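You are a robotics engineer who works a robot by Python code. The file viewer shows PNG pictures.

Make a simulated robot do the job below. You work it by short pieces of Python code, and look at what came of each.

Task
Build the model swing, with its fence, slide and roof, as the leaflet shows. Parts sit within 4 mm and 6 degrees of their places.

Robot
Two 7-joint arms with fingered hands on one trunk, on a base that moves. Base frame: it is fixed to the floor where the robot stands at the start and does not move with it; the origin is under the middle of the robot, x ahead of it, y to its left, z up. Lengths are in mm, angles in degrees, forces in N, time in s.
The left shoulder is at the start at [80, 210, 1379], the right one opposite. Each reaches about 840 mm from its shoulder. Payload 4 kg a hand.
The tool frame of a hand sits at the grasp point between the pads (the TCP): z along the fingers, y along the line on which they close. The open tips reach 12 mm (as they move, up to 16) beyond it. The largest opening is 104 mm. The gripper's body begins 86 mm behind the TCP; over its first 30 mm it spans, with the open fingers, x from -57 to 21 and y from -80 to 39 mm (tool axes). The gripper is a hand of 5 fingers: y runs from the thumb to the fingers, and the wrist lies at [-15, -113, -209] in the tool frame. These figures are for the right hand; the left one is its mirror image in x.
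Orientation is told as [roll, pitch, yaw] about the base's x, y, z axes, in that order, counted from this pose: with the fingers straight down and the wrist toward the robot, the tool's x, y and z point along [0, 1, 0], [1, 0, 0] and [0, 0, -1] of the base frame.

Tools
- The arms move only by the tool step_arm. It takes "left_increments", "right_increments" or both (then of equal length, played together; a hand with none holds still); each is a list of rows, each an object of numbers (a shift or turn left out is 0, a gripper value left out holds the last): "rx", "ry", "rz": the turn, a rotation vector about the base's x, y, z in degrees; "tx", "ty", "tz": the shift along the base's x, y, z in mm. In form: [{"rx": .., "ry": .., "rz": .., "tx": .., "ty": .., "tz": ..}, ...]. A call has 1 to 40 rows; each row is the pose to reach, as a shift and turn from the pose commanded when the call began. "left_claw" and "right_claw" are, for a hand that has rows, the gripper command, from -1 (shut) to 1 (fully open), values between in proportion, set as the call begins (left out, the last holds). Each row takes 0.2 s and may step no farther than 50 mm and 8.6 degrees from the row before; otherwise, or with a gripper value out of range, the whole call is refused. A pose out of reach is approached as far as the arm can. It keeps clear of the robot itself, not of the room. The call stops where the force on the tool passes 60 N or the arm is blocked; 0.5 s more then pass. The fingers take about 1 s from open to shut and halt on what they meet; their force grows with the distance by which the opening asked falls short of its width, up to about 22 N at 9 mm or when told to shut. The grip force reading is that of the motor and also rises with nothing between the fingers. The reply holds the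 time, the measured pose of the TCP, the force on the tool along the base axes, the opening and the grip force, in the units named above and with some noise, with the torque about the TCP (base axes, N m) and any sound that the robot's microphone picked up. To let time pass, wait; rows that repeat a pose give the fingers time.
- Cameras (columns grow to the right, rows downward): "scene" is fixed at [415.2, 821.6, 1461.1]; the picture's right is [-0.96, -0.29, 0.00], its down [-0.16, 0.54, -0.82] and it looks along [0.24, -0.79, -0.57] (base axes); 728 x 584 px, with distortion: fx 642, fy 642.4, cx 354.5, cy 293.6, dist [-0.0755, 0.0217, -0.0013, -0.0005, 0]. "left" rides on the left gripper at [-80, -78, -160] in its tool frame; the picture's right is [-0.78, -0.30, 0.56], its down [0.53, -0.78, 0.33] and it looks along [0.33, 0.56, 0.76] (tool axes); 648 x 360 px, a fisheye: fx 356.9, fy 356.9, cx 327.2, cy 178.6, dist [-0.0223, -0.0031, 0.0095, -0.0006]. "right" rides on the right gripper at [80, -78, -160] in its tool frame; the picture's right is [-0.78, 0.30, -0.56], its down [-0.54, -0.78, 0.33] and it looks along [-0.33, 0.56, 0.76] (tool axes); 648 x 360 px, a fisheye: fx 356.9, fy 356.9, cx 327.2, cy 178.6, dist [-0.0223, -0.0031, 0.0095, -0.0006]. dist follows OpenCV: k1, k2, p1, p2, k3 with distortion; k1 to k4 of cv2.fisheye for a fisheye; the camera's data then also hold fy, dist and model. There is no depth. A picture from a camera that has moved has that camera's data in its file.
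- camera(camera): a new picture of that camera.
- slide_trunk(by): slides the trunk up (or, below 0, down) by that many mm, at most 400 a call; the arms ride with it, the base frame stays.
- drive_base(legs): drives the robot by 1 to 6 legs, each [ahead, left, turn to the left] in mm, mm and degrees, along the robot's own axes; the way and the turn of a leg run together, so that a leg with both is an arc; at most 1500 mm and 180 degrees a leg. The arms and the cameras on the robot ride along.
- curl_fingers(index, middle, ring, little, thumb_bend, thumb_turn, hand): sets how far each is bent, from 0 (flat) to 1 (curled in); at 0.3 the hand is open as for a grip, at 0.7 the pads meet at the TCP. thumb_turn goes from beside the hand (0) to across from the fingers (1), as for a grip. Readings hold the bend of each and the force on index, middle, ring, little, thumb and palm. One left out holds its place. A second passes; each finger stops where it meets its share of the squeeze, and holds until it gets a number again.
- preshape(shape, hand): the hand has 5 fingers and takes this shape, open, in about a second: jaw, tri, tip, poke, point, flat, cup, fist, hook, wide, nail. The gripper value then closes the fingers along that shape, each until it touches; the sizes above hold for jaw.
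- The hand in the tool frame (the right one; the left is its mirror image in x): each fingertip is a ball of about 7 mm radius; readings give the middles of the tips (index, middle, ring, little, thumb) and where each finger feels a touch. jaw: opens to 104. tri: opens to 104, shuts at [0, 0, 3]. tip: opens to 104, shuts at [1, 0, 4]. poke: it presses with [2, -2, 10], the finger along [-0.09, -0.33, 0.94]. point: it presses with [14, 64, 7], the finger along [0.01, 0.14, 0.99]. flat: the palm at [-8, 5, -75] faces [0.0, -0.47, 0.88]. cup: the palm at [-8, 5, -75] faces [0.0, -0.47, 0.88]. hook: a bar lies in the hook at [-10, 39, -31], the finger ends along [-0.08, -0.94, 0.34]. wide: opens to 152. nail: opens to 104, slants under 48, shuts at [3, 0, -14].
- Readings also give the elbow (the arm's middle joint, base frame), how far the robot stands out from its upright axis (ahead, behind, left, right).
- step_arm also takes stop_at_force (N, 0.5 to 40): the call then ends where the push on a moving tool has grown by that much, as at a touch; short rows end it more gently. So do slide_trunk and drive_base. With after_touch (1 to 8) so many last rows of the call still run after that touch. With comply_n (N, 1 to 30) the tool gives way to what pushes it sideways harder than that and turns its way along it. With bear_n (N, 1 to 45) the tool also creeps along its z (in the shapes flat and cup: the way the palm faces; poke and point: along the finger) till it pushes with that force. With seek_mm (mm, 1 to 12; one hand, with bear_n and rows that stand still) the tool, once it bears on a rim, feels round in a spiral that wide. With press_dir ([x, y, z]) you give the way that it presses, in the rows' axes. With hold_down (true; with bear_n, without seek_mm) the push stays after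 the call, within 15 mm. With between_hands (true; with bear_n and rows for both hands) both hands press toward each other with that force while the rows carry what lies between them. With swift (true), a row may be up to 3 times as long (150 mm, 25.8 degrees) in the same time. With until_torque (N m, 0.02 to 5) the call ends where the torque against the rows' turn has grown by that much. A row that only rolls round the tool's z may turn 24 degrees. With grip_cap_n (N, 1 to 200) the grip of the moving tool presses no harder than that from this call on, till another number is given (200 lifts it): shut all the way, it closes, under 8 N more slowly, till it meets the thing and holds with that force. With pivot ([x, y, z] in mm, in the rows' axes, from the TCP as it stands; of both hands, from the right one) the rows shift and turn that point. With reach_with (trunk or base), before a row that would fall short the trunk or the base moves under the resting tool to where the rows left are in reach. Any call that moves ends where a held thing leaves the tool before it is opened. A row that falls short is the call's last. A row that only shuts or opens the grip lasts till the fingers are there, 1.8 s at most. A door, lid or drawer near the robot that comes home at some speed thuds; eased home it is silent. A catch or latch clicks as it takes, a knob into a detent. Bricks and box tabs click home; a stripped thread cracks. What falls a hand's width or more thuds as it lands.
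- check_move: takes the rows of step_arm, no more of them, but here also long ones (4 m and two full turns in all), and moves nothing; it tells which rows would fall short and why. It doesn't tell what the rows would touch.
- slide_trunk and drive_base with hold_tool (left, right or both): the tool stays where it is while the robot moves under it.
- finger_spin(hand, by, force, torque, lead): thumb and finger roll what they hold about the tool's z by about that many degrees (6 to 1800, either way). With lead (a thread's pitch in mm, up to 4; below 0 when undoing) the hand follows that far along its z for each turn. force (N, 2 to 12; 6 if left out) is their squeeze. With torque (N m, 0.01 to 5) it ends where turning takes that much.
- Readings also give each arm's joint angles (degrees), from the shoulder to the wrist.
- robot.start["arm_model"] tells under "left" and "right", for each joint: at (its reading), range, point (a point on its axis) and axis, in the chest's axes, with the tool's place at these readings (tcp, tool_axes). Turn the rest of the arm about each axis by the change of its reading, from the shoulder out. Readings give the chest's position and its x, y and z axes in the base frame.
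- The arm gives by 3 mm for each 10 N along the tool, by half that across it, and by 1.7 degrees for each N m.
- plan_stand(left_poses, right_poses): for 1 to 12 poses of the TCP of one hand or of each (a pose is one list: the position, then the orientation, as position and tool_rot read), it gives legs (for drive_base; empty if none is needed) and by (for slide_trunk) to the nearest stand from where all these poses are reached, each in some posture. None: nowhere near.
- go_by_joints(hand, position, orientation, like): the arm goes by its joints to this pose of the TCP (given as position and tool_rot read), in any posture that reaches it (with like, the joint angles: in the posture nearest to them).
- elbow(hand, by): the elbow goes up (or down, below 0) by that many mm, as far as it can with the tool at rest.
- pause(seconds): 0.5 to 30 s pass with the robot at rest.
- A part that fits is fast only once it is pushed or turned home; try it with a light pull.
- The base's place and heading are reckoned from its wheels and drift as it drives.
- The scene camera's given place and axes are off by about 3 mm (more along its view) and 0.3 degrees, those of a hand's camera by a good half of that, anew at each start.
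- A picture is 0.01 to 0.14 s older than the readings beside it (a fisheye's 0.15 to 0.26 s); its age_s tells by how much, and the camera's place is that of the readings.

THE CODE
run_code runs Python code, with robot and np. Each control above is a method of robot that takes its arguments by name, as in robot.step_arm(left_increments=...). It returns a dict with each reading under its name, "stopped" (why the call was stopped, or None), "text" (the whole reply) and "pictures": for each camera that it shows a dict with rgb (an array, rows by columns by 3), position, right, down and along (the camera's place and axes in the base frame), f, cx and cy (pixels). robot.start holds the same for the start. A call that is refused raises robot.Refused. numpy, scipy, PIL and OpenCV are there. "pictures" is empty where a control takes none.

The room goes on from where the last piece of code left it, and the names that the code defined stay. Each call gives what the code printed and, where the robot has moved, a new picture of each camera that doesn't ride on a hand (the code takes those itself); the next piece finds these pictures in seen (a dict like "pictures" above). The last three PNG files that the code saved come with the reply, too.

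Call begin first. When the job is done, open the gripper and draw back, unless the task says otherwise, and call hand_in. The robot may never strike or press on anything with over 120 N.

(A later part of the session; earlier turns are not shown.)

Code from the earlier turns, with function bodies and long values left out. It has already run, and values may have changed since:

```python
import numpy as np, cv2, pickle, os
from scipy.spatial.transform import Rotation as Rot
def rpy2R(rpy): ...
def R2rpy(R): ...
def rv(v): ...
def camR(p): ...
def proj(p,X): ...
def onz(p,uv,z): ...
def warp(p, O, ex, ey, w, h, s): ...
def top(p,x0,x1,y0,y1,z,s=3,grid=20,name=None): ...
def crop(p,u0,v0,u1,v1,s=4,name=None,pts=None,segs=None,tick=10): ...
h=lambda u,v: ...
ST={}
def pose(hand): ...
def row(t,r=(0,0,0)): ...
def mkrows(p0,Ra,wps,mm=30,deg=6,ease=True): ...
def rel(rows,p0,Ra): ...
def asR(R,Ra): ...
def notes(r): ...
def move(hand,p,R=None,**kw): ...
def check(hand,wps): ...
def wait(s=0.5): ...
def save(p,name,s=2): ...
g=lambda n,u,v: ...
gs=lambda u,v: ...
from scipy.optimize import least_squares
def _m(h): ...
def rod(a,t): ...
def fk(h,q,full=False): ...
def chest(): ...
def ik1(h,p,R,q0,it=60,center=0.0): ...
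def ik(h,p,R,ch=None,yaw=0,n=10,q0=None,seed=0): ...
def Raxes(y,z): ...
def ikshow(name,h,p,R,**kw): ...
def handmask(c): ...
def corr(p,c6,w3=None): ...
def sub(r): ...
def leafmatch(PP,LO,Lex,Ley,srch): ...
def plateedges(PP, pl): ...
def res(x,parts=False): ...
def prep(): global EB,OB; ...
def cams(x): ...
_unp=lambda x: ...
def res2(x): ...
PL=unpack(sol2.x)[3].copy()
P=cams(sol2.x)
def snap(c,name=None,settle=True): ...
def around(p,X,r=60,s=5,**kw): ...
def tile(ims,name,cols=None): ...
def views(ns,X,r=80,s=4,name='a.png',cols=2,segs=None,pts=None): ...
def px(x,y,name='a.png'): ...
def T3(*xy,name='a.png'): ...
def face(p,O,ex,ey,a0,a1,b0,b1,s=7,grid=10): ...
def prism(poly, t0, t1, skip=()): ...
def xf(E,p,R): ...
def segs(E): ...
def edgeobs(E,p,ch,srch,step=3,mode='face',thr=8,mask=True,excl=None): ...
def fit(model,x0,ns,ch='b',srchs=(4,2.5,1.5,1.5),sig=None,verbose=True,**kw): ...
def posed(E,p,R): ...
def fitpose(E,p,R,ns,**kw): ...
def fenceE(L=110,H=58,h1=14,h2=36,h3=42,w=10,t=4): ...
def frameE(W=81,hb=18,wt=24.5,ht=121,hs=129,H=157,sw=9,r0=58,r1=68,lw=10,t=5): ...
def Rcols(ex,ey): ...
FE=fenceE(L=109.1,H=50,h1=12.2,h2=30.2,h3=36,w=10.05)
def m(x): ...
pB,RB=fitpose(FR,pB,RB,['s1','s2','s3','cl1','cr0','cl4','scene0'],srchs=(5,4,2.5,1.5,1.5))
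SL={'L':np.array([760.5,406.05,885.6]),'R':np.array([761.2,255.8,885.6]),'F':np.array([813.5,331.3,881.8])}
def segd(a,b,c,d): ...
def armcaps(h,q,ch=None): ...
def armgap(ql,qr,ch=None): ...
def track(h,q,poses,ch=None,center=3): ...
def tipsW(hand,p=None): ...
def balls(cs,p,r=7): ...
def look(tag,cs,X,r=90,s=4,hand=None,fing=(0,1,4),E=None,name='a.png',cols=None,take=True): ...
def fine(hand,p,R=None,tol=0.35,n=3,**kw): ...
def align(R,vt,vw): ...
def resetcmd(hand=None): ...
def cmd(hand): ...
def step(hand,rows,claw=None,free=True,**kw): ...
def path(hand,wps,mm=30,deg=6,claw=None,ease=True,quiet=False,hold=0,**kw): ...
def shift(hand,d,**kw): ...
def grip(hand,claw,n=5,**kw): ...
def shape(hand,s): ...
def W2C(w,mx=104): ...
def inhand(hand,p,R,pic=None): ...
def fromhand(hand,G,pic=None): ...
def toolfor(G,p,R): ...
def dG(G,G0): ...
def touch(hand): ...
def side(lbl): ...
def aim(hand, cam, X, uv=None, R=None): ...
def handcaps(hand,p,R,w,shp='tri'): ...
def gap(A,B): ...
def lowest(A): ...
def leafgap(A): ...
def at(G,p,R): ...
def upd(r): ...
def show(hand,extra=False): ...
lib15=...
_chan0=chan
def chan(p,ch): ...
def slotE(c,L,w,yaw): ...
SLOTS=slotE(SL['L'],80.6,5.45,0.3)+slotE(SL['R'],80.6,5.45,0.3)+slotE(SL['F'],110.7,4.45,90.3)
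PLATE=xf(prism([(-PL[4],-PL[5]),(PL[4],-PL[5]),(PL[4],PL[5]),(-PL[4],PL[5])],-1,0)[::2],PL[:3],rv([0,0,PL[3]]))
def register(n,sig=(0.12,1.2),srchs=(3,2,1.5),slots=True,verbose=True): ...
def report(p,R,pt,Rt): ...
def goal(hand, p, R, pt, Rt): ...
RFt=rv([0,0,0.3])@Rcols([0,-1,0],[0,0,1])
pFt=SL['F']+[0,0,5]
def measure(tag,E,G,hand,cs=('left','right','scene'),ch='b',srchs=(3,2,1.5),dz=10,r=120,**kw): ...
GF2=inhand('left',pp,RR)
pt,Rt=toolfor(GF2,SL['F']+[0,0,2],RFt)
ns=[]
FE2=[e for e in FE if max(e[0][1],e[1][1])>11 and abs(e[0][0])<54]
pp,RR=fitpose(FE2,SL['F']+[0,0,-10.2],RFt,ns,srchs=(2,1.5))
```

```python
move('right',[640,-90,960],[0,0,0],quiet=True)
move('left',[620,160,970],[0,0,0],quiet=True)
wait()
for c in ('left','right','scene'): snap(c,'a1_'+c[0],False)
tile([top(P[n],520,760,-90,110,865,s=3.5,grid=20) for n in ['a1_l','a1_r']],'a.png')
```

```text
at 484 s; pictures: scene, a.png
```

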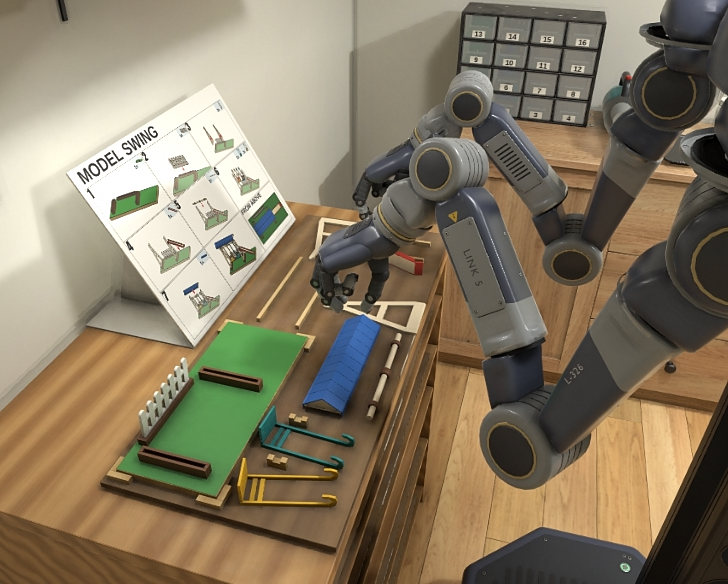

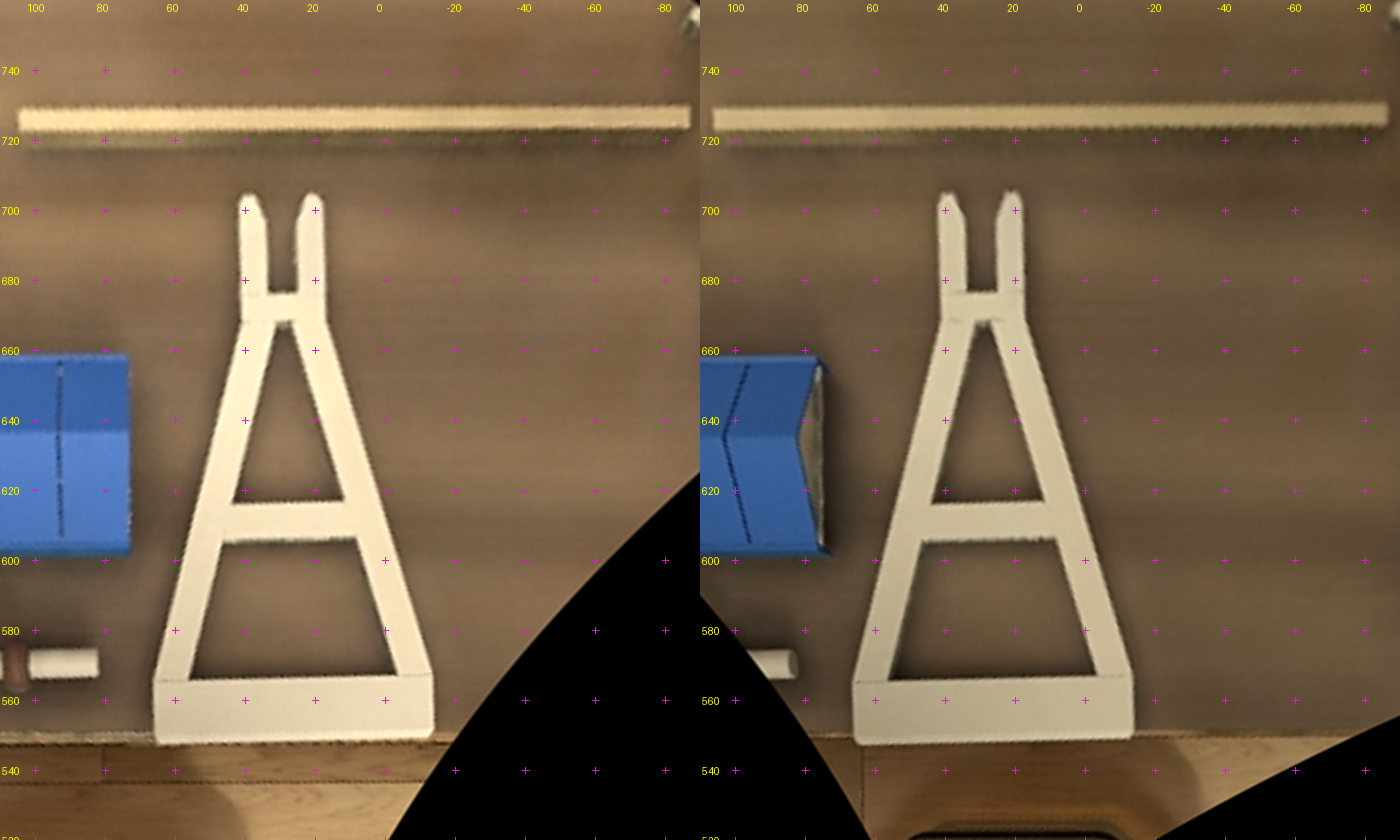

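```python
FR=frameE(W=80.1,hb=18,wt=24.07,ht=120,hs=128,H=156,sw=8.6,r0=58,r1=68.1,lw=10.07)
pA,RA=fitpose(FR,[548.5,26,862.5],rv([0,0,1.5])@Rcols([0,-1,0],[1,0,0]),['a1_l','a1_r']); print(pA,RA.T*100)
shape('right','nail')
c=pB+RB[:,1]*130
move('right',[c[0],c[1]-1.5,885],[0,0,0.3],claw=W2C(35),quiet=True)
pl_,Rl_=aim('left',np.array([640,120,1085.]),[766,-130,865],uv=(470,150),R=[0,-10,-30]); print(pl_,R2rpy(Rl_),gap(handcaps('left',pl_,Rl_,20),handcaps('right',*pose('right'),60)),leafgap(handcaps('left',pl_,Rl_,20)))
snap('right','b1_r'); pB2,RB2=fitpose(FR,pB,RB,['b1_r'],sig=[3,3,1,0.3,0.3,2]); print(tipsW('right')[[0,4]],pB2+RB2[:,1]*130)
save(P['b1_r'],'a.png')
```

```text
fit [-0.2, 0.07, 0.27, 0.32, -0.14, -0.03] 
  sd [0.03, 0.04, 0.16, 0.21, 0.11, 0.02] {'a1_l': (145, 0.08), 'a1_r': (184, 0.07)}
[548.3  26.1 862.8] [[   2.6 -100.    -0.5]
 [ 100.     2.6    0.3]
 [  -0.2   -0.6  100. ]]
[760.3  54.5 946. ] [-18.6 -20.4 -39. ] (np.float64(98.7), 'ix2', 'cam') (np.float64(98.8), 'lt2')
fit [-1.27, 1.09, 0.02, 0.03, -0.01, 0.11] 
  sd [0.6, 0.46, 0.81, 0.27, 0.29, 0.24] {'b1_r': (24, 0.05)}
[[ 790.1 -113.   895. ]
 [ 742.2 -113.6  897.2]] [ 764.2 -111.5  862.9]
at 488 s; pictures: scene, a.png
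```

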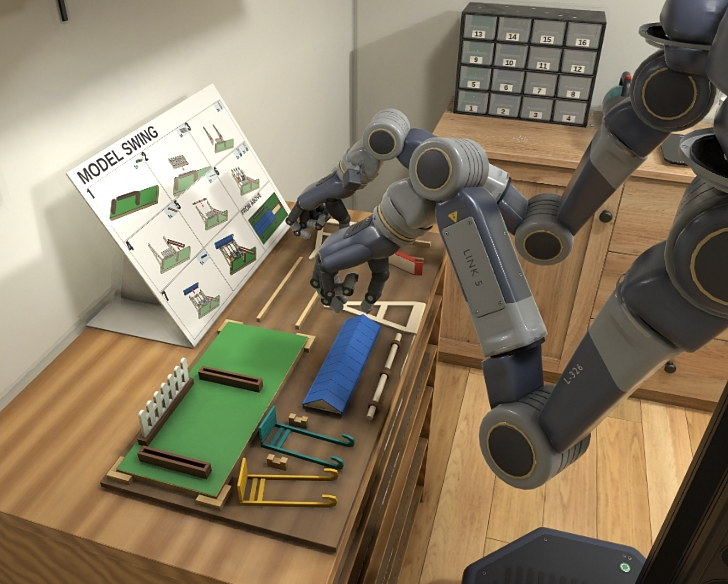

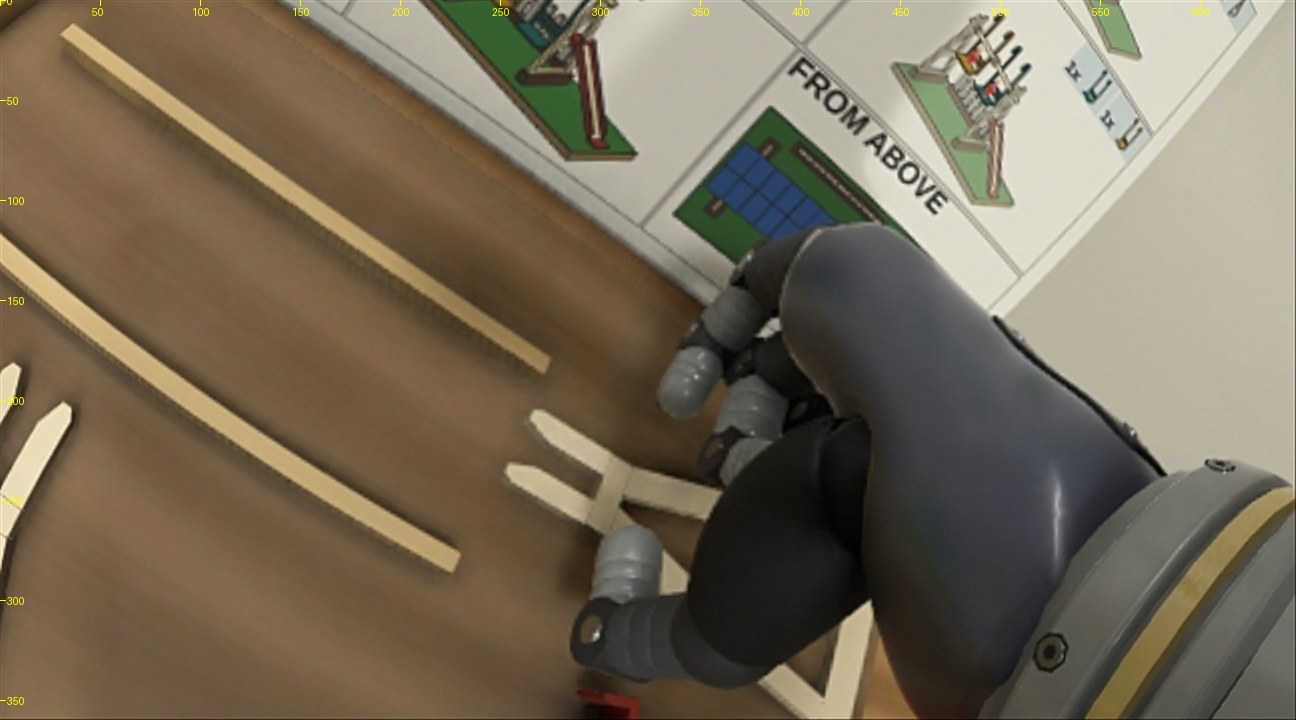

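```python
move('left',pl_+[-20,10,5],Rl_,quiet=True)
c=pB2+RB2[:,1]*134; Rn=rpy2R([0,0,0.4])
move('right',[c[0]+0.3,c[1]-1.5,862],Rn,mm=5,quiet=True)
move('right',[c[0]+0.3,c[1]-1.5,848],Rn,mm=1,ease=False,stop_at_force=3); print(tipsW('right')[[0,4]])
look('b2',['right','left'],c,70,5,name='b.png')
grip('right',-1,n=10,grip_cap_n=5,bear_n=3); print(tipsW('right')[[0,4]])
look('b3',['right','left'],c,70,5)
```

```text
>> stopped in row 12 (right hand): the force on the tool changed by as much as was asked; the commanded pose now lies on the row's line, as far along as the tool got
right pos [763.7, -110.2, 853.5] rot [-0.1, -0.3, 0.4] F [0.7, 0.2, 0.0] w 35.5 gf 0.0 ff [0.5, 0.0, 0.0, 0.1, 0.0, 0.1] STOPPED
   touch [[4.9, 21.3, -7.4], None, None, None, None] tips [[2.4, 25.1, -13.5], [-8.7, -3.9, -46.6], [2.1, -24.3, -14.9]]
   err [-0.8 -1.2  5.5] 0.3 deg
[[ 788.7 -107.6  867.1]
 [ 739.3 -108.2  868.3]]
right pos [763.9, -110.1, 854.9] rot [-0.1, -0.4, 0.4] F [0.4, -1.0, 3.8] w 18.8 gf 5.2 ff [7.0, 0.0, 0.0, 0.1, 7.1, 0.0] 
   touch [[0.0, 11.9, -8.7], None, None, None, [0.6, -12.8, -9.9]] tips [[2.9, 17.0, -13.2], [-9.2, -2.6, -56.9], [3.3, -18.2, -15.0]]
[[ 780.8 -107.1  868.2]
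 [ 745.6 -106.9  869.8]]
at 500 s; pictures: scene, b.png, a.png
```

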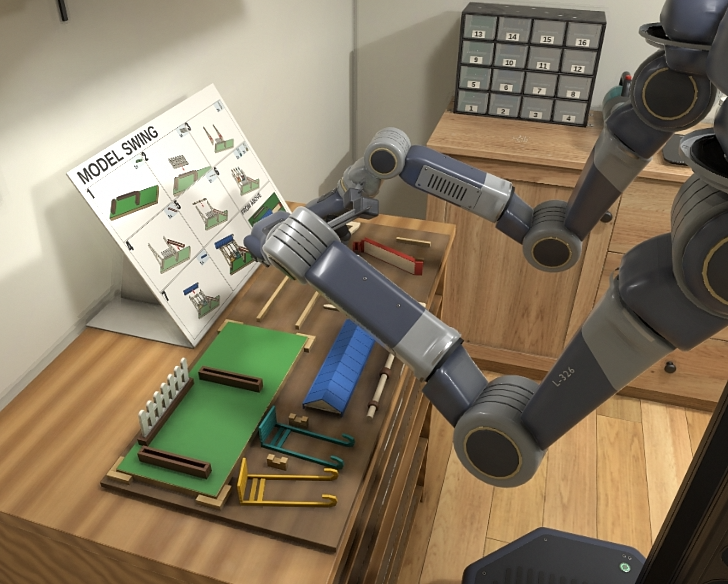

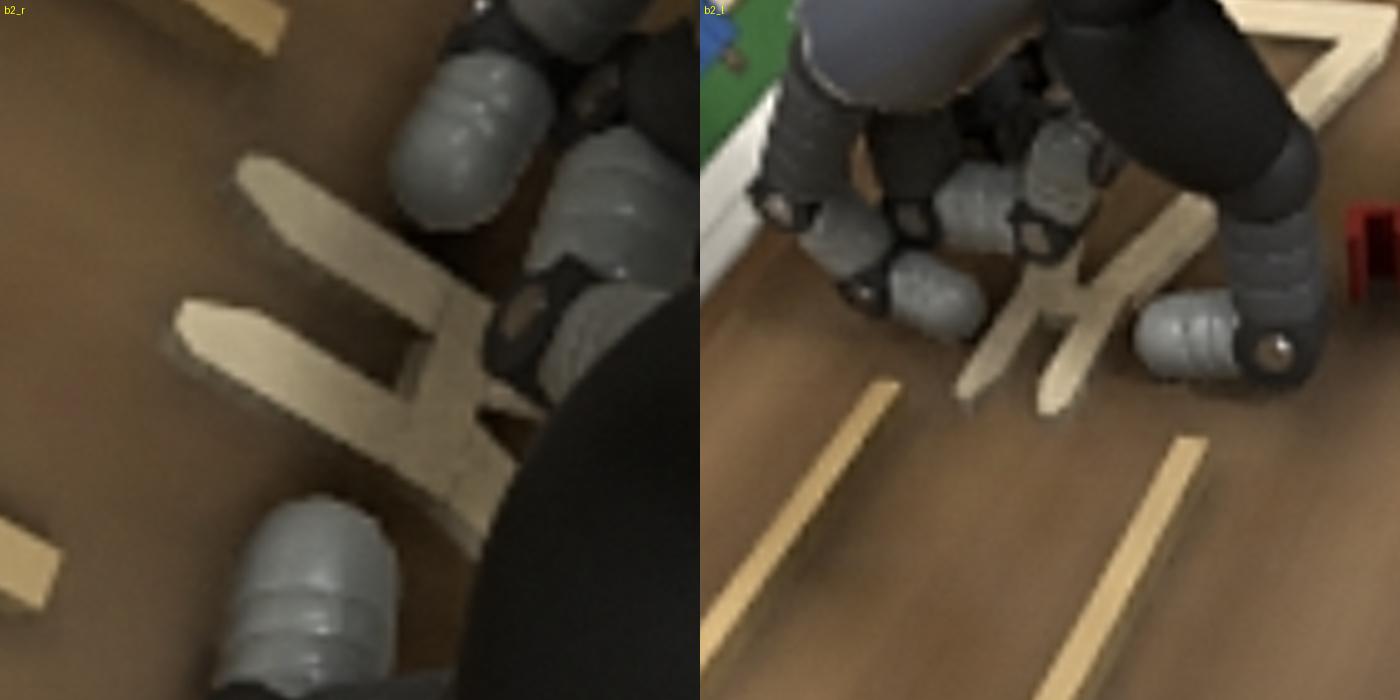

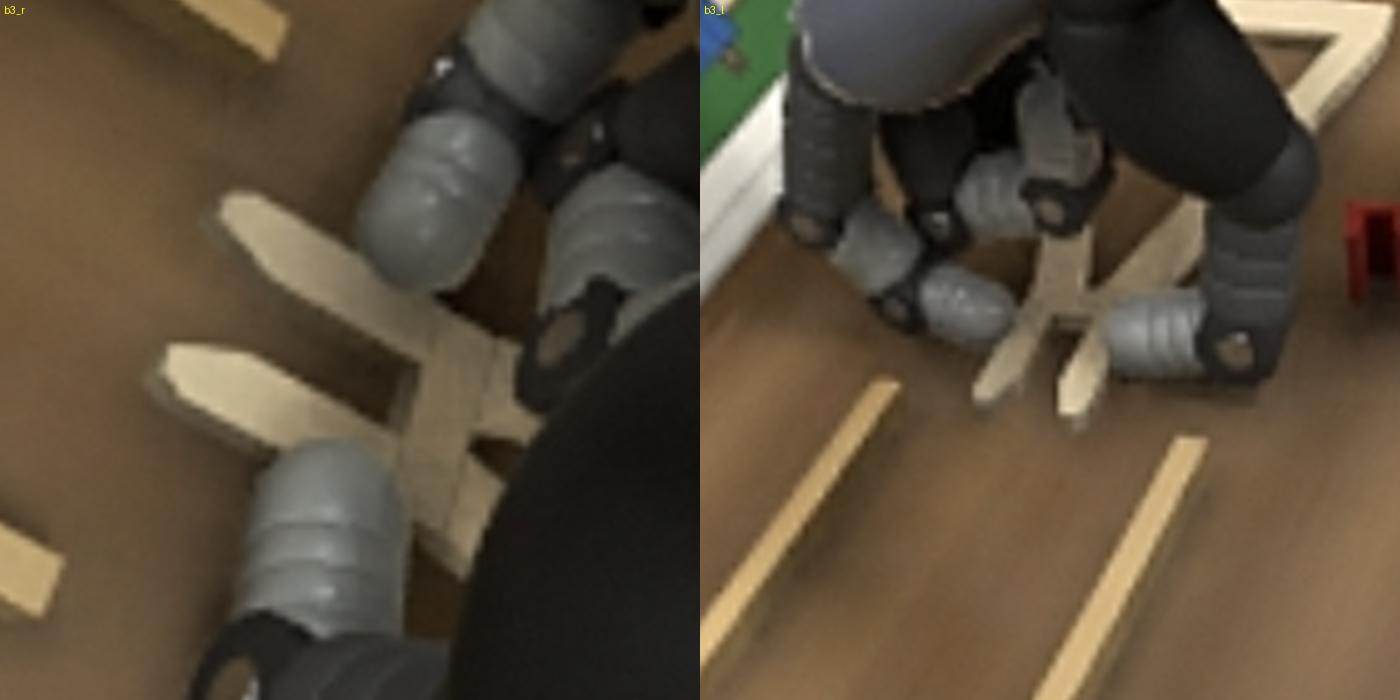

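```python
pb,Rb_=fitpose(FR,pB2,RB2,['b3_r','b3_l'],srchs=(6,4,2,1.5)); G0=inhand('right',pb,Rb_)
shift('right',[0,0,14],mm=7,ease=False)
look('b4',['right','left'],c+[0,-40,10],100,3.5)
pb1,Rb1=fitpose(FR,pb+[0,0,1],rv([5,0,0])@Rb_,['b4_r','b4_l'],srchs=(8,6,4,2,1.5)); print(pb1,Rb1.T*100); dG(inhand('right',pb1,Rb1),G0)
look('b4',['right','left'],c+[0,-40,10],100,3.5,take=False,E=xf(FR,pb1,Rb1))
```

```text
fit [-0.22, 4.86, 5.63, 0.94, 0.75, 2.79] 
  sd [0.81, 1.36, 0.74, 0.26, 0.84, 0.16] {'b3_r': (11, 1.16), 'b3_l': (68, 0.17)}
right pos [765.9, -107.9, 867.1] rot [-0.1, -0.3, 0.4] F [-0.3, 0.8, 0.3] w 18.1 gf 4.7 ff [5.4, 0.0, 0.0, 0.0, 5.5, 0.0] 
   touch [[0.4, 10.9, -8.8], None, None, None, [1.6, -11.9, -7.5]] tips [[2.9, 17.0, -13.2], [-9.2, -2.6, -56.9], [3.3, -18.2, -15.0]]
   err [ 2.   2.2 -1.8] 0.1 deg
fit [5.34, -21.08, -9.08, -0.49, -5.85, 0.37] 
  sd [1.2, 3.2, 1.78, 0.64, 0.78, 0.5] {'b4_l': (53, 0.14)}
[ 770.3 -257.8  860.2] [[99.3  6.4  9.6]
 [-7.3 99.3  9. ]
 [-8.9 -9.6 99.1]]
in-hand change: shift [-23.5   3.3  20.5] turn (tool axes) [-6.   4.5 -0.6]
at 502 s; pictures: scene, a.png
```

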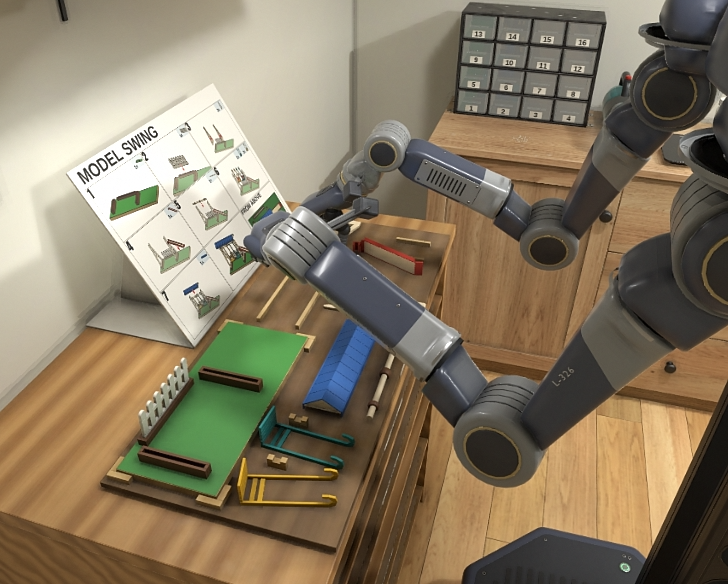

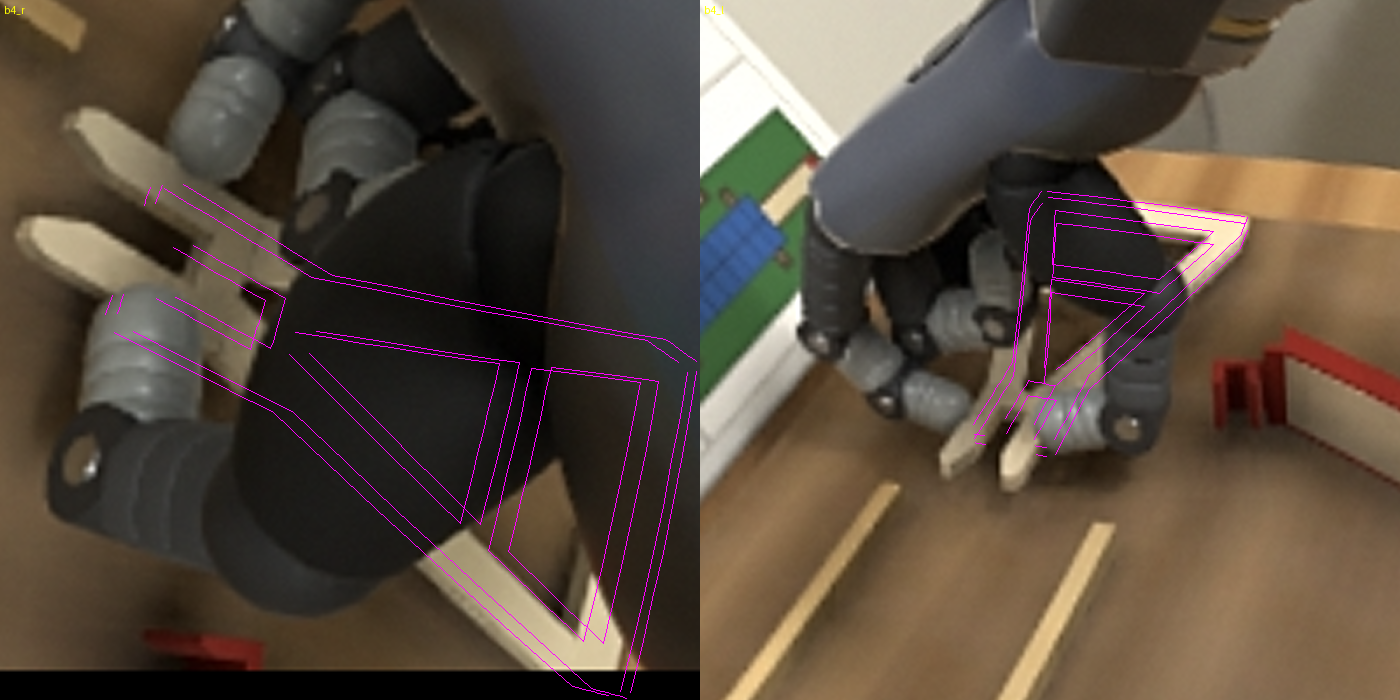

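```python
move('right',[789,-63,868.5],None,mm=8)
move('right',[789,-63,863],None,mm=2,ease=False,stop_at_force=2.5)
look('b5',['right','left'],[789,-90,870],100,3.5)
```

```text
right pos [788.9, -62.1, 868.7] rot [-0.1, -0.3, 0.4] F [-0.2, -0.7, -0.8] w 18.1 gf 4.5 ff [5.4, 0.1, 0.0, 0.0, 5.4, 0.0] 
   touch [[-0.2, 10.7, -9.0], None, None, None, [0.9, -13.8, -8.4]] tips [[2.9, 17.0, -13.2], [-9.2, -2.6, -56.9], [3.3, -18.2, -15.0]]
   err [-0.1  0.9  0.2] 0.0 deg
right pos [788.5, -61.6, 863.4] rot [-0.1, -0.3, 0.4] F [-0.9, 0.7, 0.6] w 18.1 gf 5.2 ff [5.3, 0.0, 0.0, 0.1, 5.8, 0.1] 
   touch [[-1.0, 10.9, -7.7], None, None, None, [-0.6, -12.9, -8.5]] tips [[2.9, 17.0, -13.2], [-9.2, -2.6, -56.9], [3.3, -18.2, -15.0]]
   err [-0.5  1.4  0.4] 0.0 deg
at 506 s; pictures: scene, a.png
```

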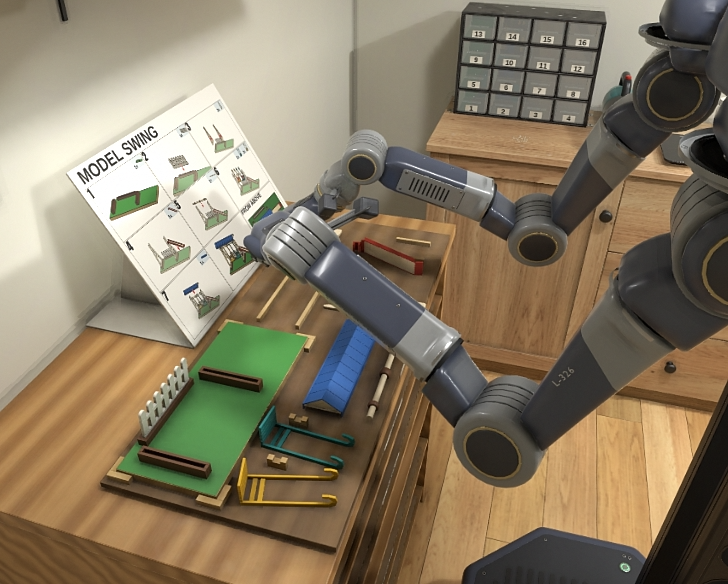

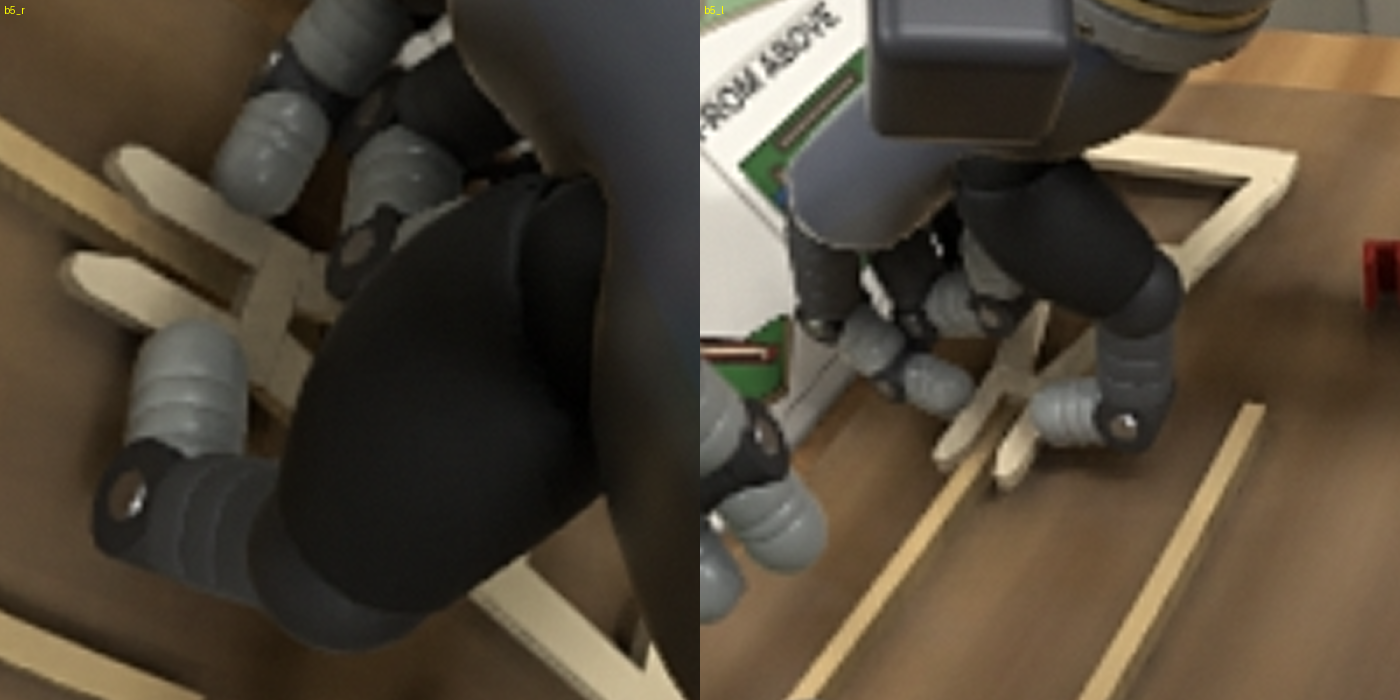

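```python
grip('right',W2C(36),n=5)
shift('right',[0,0,25],mm=6,quiet=True)
move('right',[770,-140,935],None,quiet=True)
shape('right','tri'); grip('right',W2C(40),n=4,grip_cap_n=200)
look('b6',['right','left'],[785,-110,870],130,2.7)
pb,Rb_=fitpose(FR,[778,-195,862.5],rv([0,0,-4])@rv([4,0,0])@Rcols([1,0,0],[0,1,0]),['b6_r','b6_l'],srchs=(10,8,6,4,2,1.5)); print(pb,Rb_.T*100)
look('b6',['right','left'],[785,-110,870],130,2.7,take=False,E=xf(FR,pb,Rb_))
```

```text
right pos [788.7, -61.9, 862.9] rot [-0.1, -0.3, 0.4] F [-0.7, 0.3, 0.6] w 35.2 gf 0.2 ff [0.0, 0.1, 0.1, 0.0, 0.0, 0.0] 
right pos [770.0, -139.2, 935.0] rot [-0.1, -0.3, 0.4] F [-0.9, -0.3, 0.2] w 39.9 gf 0.1 ff [0.1, 0.0, 0.0, 0.0, 0.1, 0.1] 
fit [11.25, 1.81, 3.53, 0.95, -0.6, 6.74] 
  sd [0.13, 0.09, 0.17, 0.11, 0.2, 0.08] {'b6_r': (89, 0.35), 'b6_l': (123, 0.19)}
[ 789.3 -193.2  866. ] [[99.9  4.8  1. ]
 [-4.9 99.5  8.6]
 [-0.6 -8.7 99.6]]
at 515 s; pictures: scene, a.png
```

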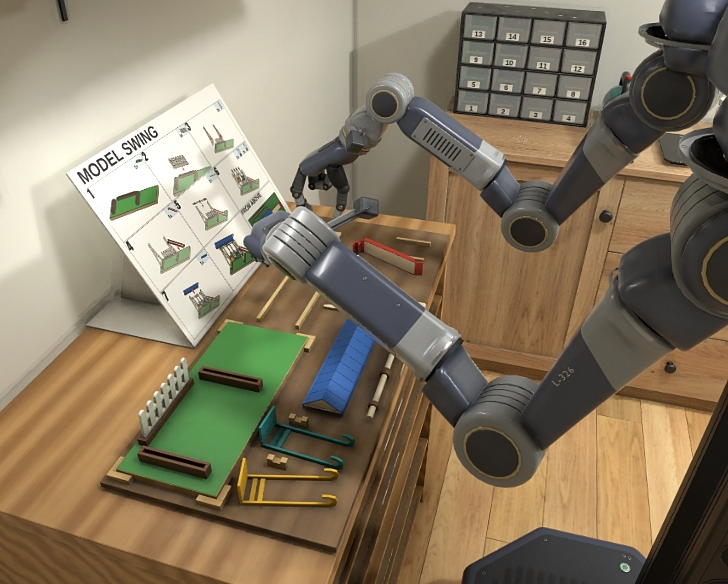

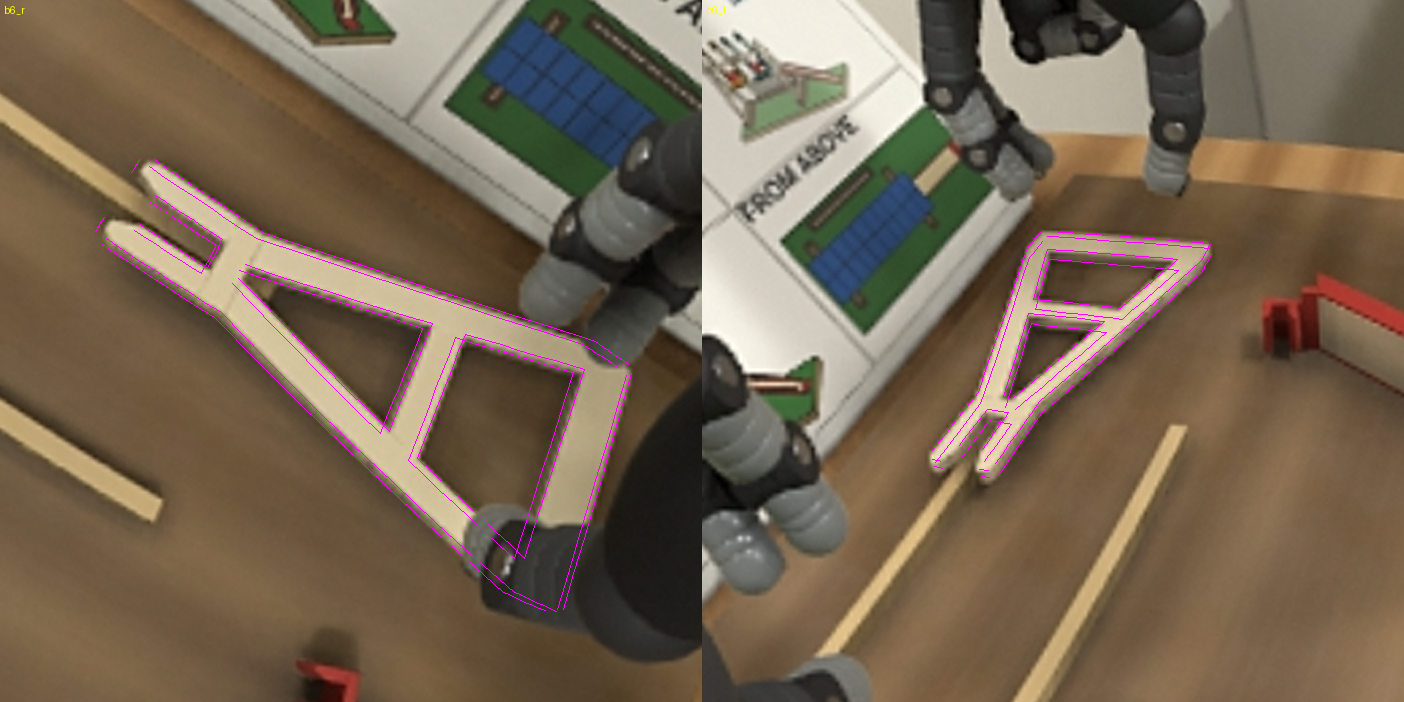

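```python
pb0=np.array([790,-195,862.7]); Rb0=rv([0,0,2.7])@rv([4.2,0,0])@Rcols([1,0,0],[0,1,0])
for ns in (['b6_l'],['b6_r']):
    pb,Rb_=fitpose(FR,pb0,Rb0,ns,srchs=(4,2,1.5),sig=[5,5,0.1,0.3,0.1,3]); print(pb,Rb_.T*100,'fork',pb+Rb_[:,1]*135)
GR=(np.array([0,134,3.6]),Raxes([1,0,0],[0,0,-1]))
pr,Rr_=at(GR,pb,Rb_); print(pr,R2rpy(Rr_),leafgap(handcaps('right',pr,Rr_,40)),gap(handcaps('right',pr,Rr_,40),handcaps('left',*pose('left'),20)))
move('right',pr+[0,0,20],Rr_,quiet=True)
move('right',pr,Rr_,mm=3,stop_at_force=3); print(tipsW('right')[[0,1,4]])
look('b7',['right','left'],pr,70,5,hand='right')
```

```text
fit [2.42, -2.84, 0.03, -0.45, -0.75, -0.81] 
  sd [0.15, 0.22, 0.11, 0.17, 0.18, 0.14] {'b6_l': (124, 0.09)}
[ 792.4 -197.8  862.7] [[99.9  3.3  1.3]
 [-3.4 99.7  6.5]
 [-1.1 -6.5 99.8]] fork [787.9 -63.2 871.5]
fit [0.06, 0.58, 0.02, 0.62, -0.03, -0.23] 
  sd [0.1, 0.11, 0.11, 0.27, 0.1, 0.12] {'b6_r': (90, 0.06)}
[ 790.1 -194.4  862.7] [[99.9  4.3  0.1]
 [-4.3 99.6  8.4]
 [ 0.3 -8.4 99.6]] fork [784.3 -60.  874. ]
[784.3 -61.3 877.6] [ 4.8 -0.1  2.5] (np.float64(35.5), 'md1') (np.float64(56.3), 'cam', 'ix2')
right pos [782.7, -62.7, 876.6] rot [4.9, 0.3, 2.4] F [0.2, -0.5, -0.1] w 40.1 gf 0.0 ff [0.1, 0.0, 0.0, 0.0, 0.1, 0.1] 
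   err [-1.6 -1.4 -1. ] 0.4 deg
[[809.  -52.7 873.2]
 [811.  -69.7 871.6]
 [754.5 -64.1 873.7]]
at 520 s; pictures: scene, a.png
```

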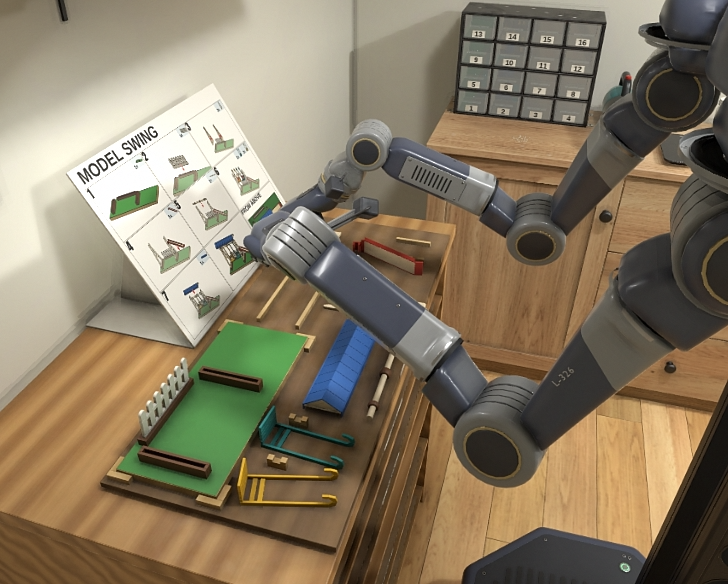

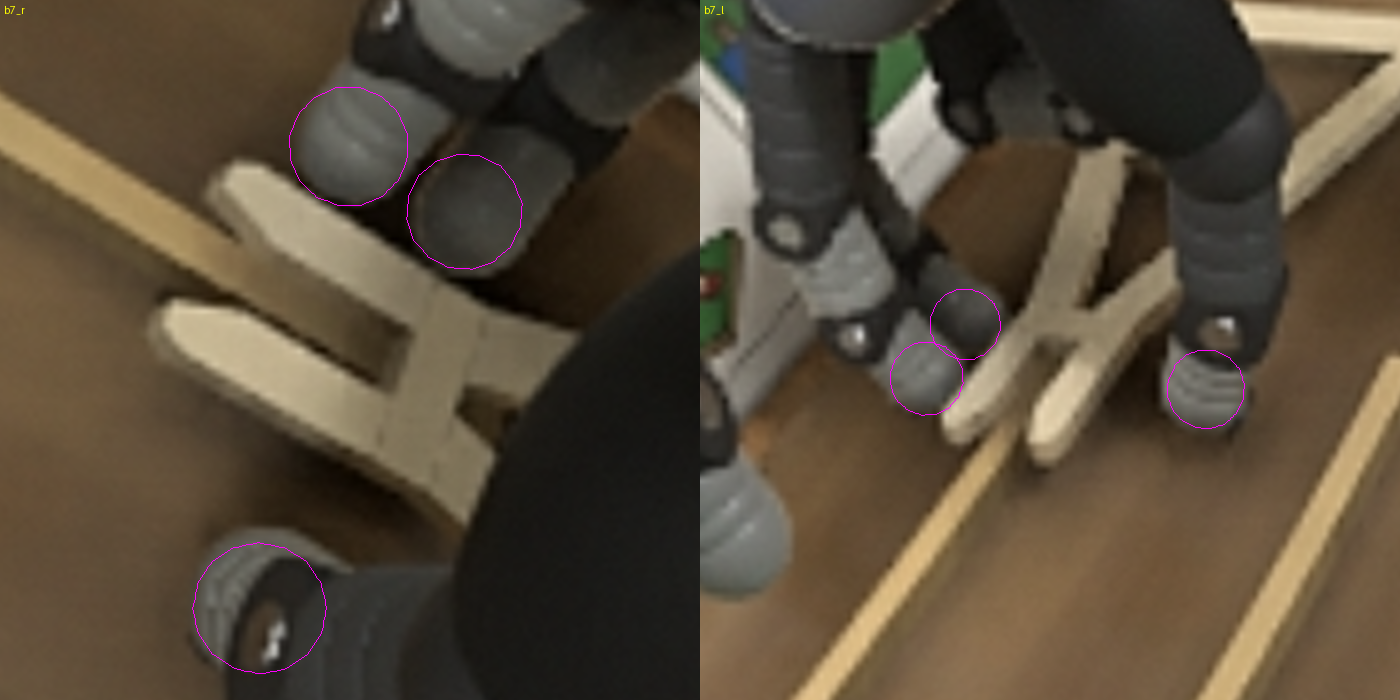

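```python
move('right',[785.3,-62,876.9],None,mm=1.5,quiet=True)
grip('right',-1,n=8,grip_cap_n=7); grip('right',-1,n=3,grip_cap_n=13)
look('b8',['right','left'],pr+[0,-40,0],110,3.2,name='b.png')
shift('right',[0,0,20],mm=5)
look('b9',['right','left'],pr+[0,-40,20],110,3.2)
```

```text
right pos [784.7, -62.4, 876.3] rot [4.9, 0.3, 2.4] F [0.2, -0.1, 0.3] w 18.3 gf 6.9 ff [2.8, 3.6, 0.0, 0.0, 6.4, 0.0] 
   touch [[8.6, 10.2, 4.1], [-7.7, 11.0, 3.2], None, None, [-0.3, -13.6, 3.1]] tips [[9.0, 15.6, 3.8], [-8.3, 16.1, 3.9], [-0.2, -18.3, 3.0]]
right pos [784.7, -62.2, 876.3] rot [4.9, 0.3, 2.4] F [0.1, 0.1, -0.4] w 18.4 gf 13.4 ff [6.2, 6.9, 0.1, 0.1, 12.9, 0.0] 
   touch [[7.5, 11.6, 3.9], [-9.1, 9.9, 4.3], None, None, [0.6, -14.1, 3.8]] tips [[8.8, 14.7, 3.5], [-9.7, 15.1, 4.7], [0.3, -19.0, 3.1]]
right pos [786.5, -62.4, 896.1] rot [4.9, 0.3, 2.4] F [0.2, 0.0, 0.0] w 17.5 gf 12.6 ff [6.2, 6.9, 0.0, 0.1, 13.0, 0.0] 
   touch [[8.0, 10.5, 4.3], [-8.6, 10.2, 3.7], None, None, [1.0, -14.9, 2.7]] tips [[8.8, 14.7, 3.5], [-8.3, 15.4, 3.5], [0.3, -19.0, 3.1]]
   err [ 1.3 -0.3 -0.6] 0.2 deg
at 526 s; pictures: scene, b.png, a.png
```

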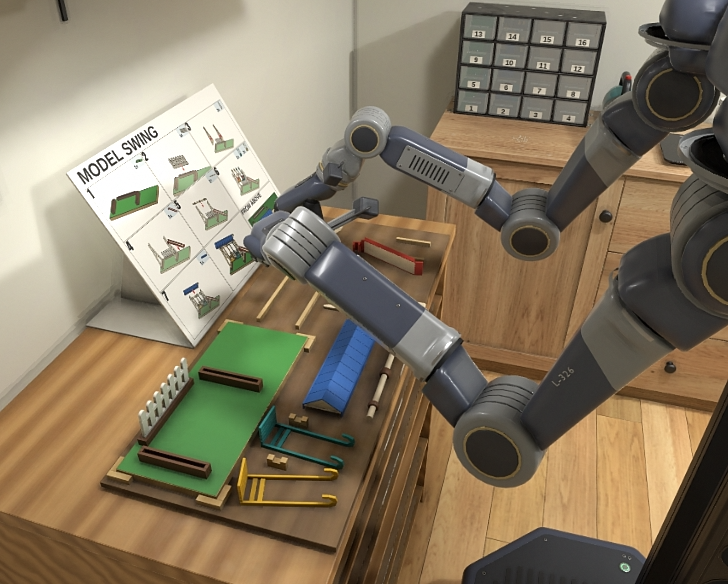

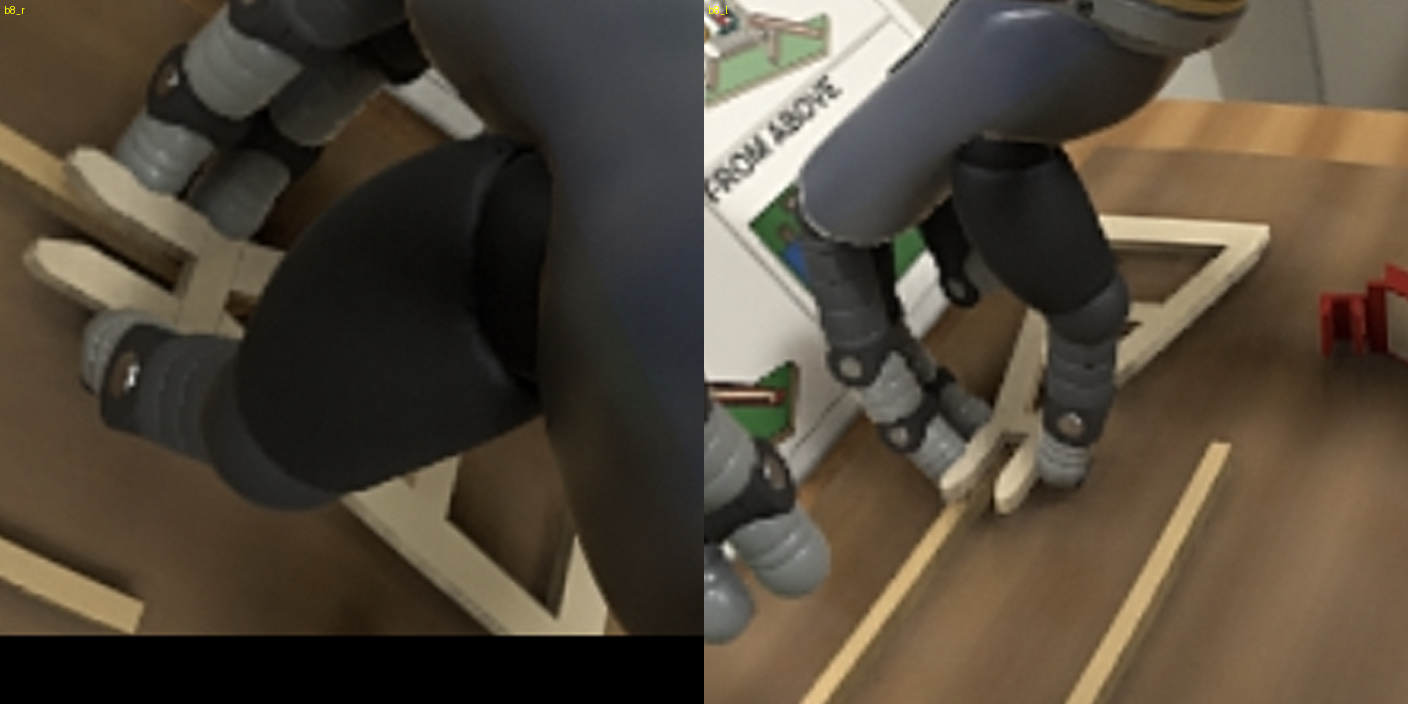

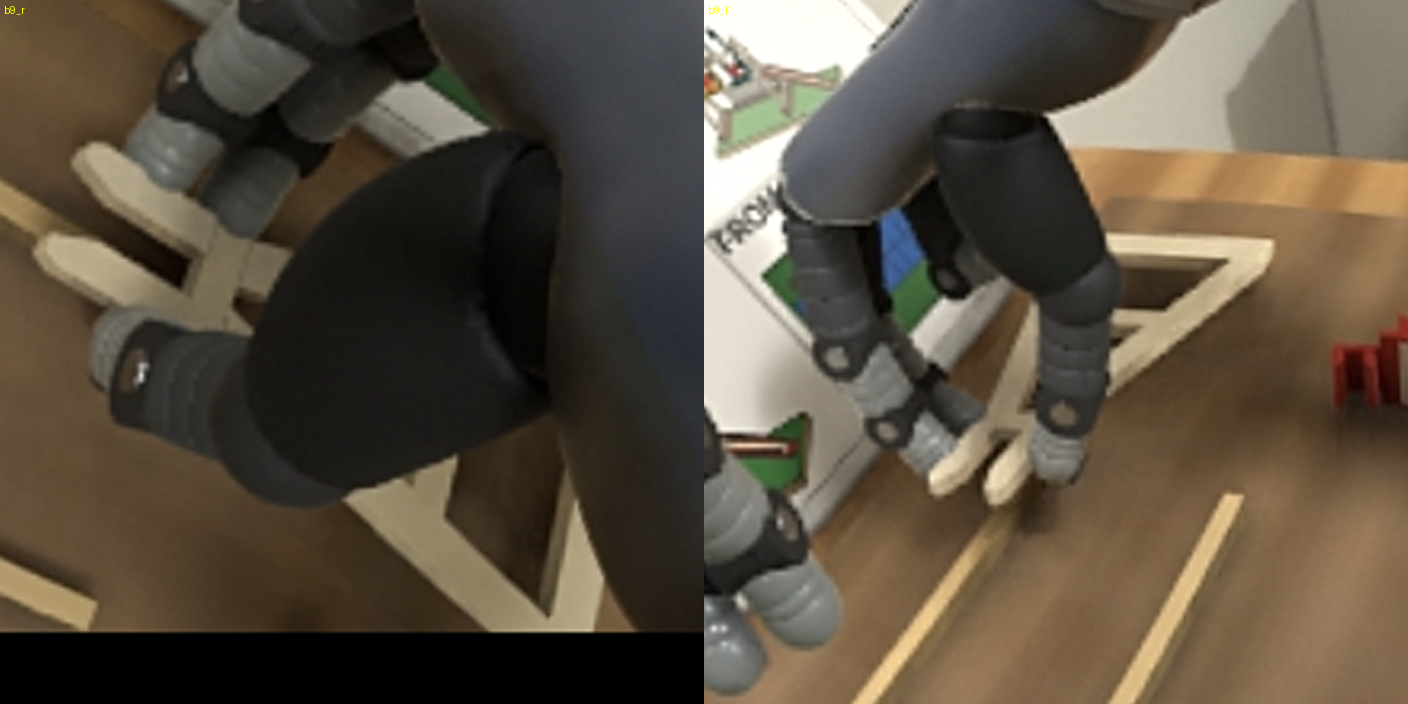

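```python
GB=inhand('right',pb+[0,0,0],Rb_,P['b8_r']); print(GB[0],GB[1].round(2))
pl_,Rl_=aim('left',np.array([545,450,1035.]),[760,406,925],uv=(500,150),R=[0,-30,0]); print(pl_,R2rpy(Rl_),lowest(handcaps('left',pl_,Rl_,20)))
wL=[([680,160,1000],[-10,-20,-20]),([700,420,1010],[0,-20,0]),(pl_,Rl_)]
check('left',wL)
RLt=rv([0,0,0.3])@Rcols([1,0,0],[0,0,1])
pr,Rr_=toolfor(GB,SL['L']+[0,0,25],RLt); print(pr,R2rpy(Rr_))
wR=[([780,-62,940],None),([740,-20,1060],[60,0,0]),([745,100,1070],[90,0,0]),(pr+[0,0,20],Rr_),(pr+[0,0,-40],Rr_)]
path('left',wL,quiet=True)
check('right',wR); print(gap(handcaps('right',pr,Rr_,24),handcaps('left',*pose('left'),20)))
```

```text
[-132.9   -0.1    2.2] [[ 0.  1.  0.]
 [ 1. -0. -0.]
 [-0.  0. -1.]]
[708.9 517.8 953.6] [ -3.6 -38.1  -0.7] (np.float64(932.2), 'th0')
every row is in reach
left fingertips at the last pose, as now bent (base frame): [[724.0, 509.0, 961.0], [725.0, 527.0, 960.0], [670.0, 547.0, 992.0], [666.0, 558.0, 995.0], [696.0, 518.0, 940.0]]
[ 760.9  403.6 1043.5] [90.1  0.1  0.6]
every row is in reach
right fingertips at the last pose, as now bent (base frame): [[774.0, 407.0, 1012.0], [774.0, 407.0, 994.0], [756.0, 337.0, 978.0], [755.0, 332.0, 966.0], [740.0, 406.0, 1004.0]]
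(np.float64(98.2), 'th0', 'ix2')
at 533 s; pictures: scene
```

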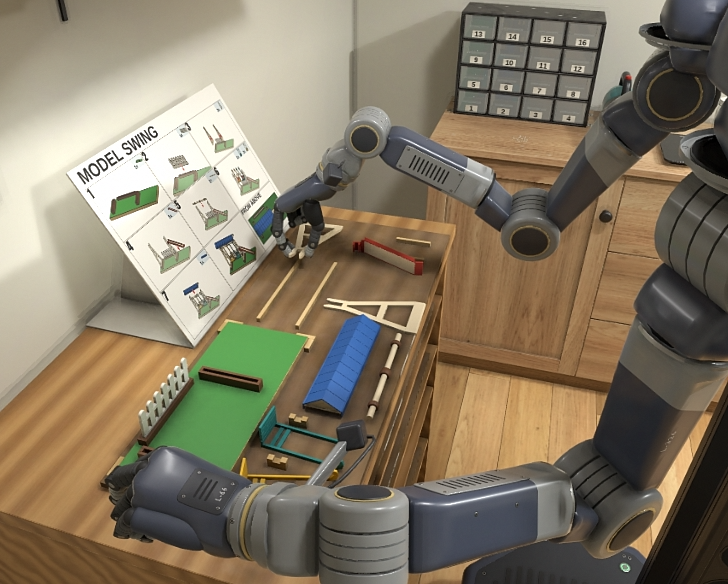

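```python
shift('left',[0,35,0],quiet=True)
path('right',wR[:3]+[(pr+[0,-60,20],Rr_),(pr,Rr_)],mm=20,deg=5); show('right',True)
look('b10',['left','right','scene'],fromhand('right',GB)[0]+[0,0,50],130,2.4,cols=3,E=xf(FR,*fromhand('right',GB)))
```

```text
right pos [759.8, 404.4, 1042.3] rot [89.8, 0.2, 0.6] F [0.0, -0.8, 0.1] w 17.4 gf 13.0 ff [6.2, 6.8, 0.1, 0.0, 13.0, 0.0] 
   touch [[10.3, 10.4, 4.5], [-8.5, 9.2, 3.8], None, None, [0.4, -14.3, 3.1]] tips [[9.0, 15.2, 4.0], [-9.3, 15.2, 4.2], [-0.3, -19.0, 3.4]]
   err [-1.1  0.8 -1.2] 0.3 deg
right pos [759.8, 404.4, 1042.3] rot [89.8, 0.2, 0.6] F [0.0, -0.8, 0.1] w 17.4 gf 13.0 ff [6.2, 6.8, 0.1, 0.0, 13.0, 0.0] 
   touch [[10.3, 10.4, 4.5], [-8.5, 9.2, 3.8], None, None, [0.4, -14.3, 3.1]] tips [[9.0, 15.2, 4.0], [-9.3, 15.2, 4.2], [-0.3, -19.0, 3.4]]
   q [-34.6, 42.4, -1.8, 51.7, 78.2, -17.9, 13.6] elbow [404.2, 17.7, 989.7] chest [174.0, 119.9, 1223.4]
at 548 s; pictures: scene, a.png
```

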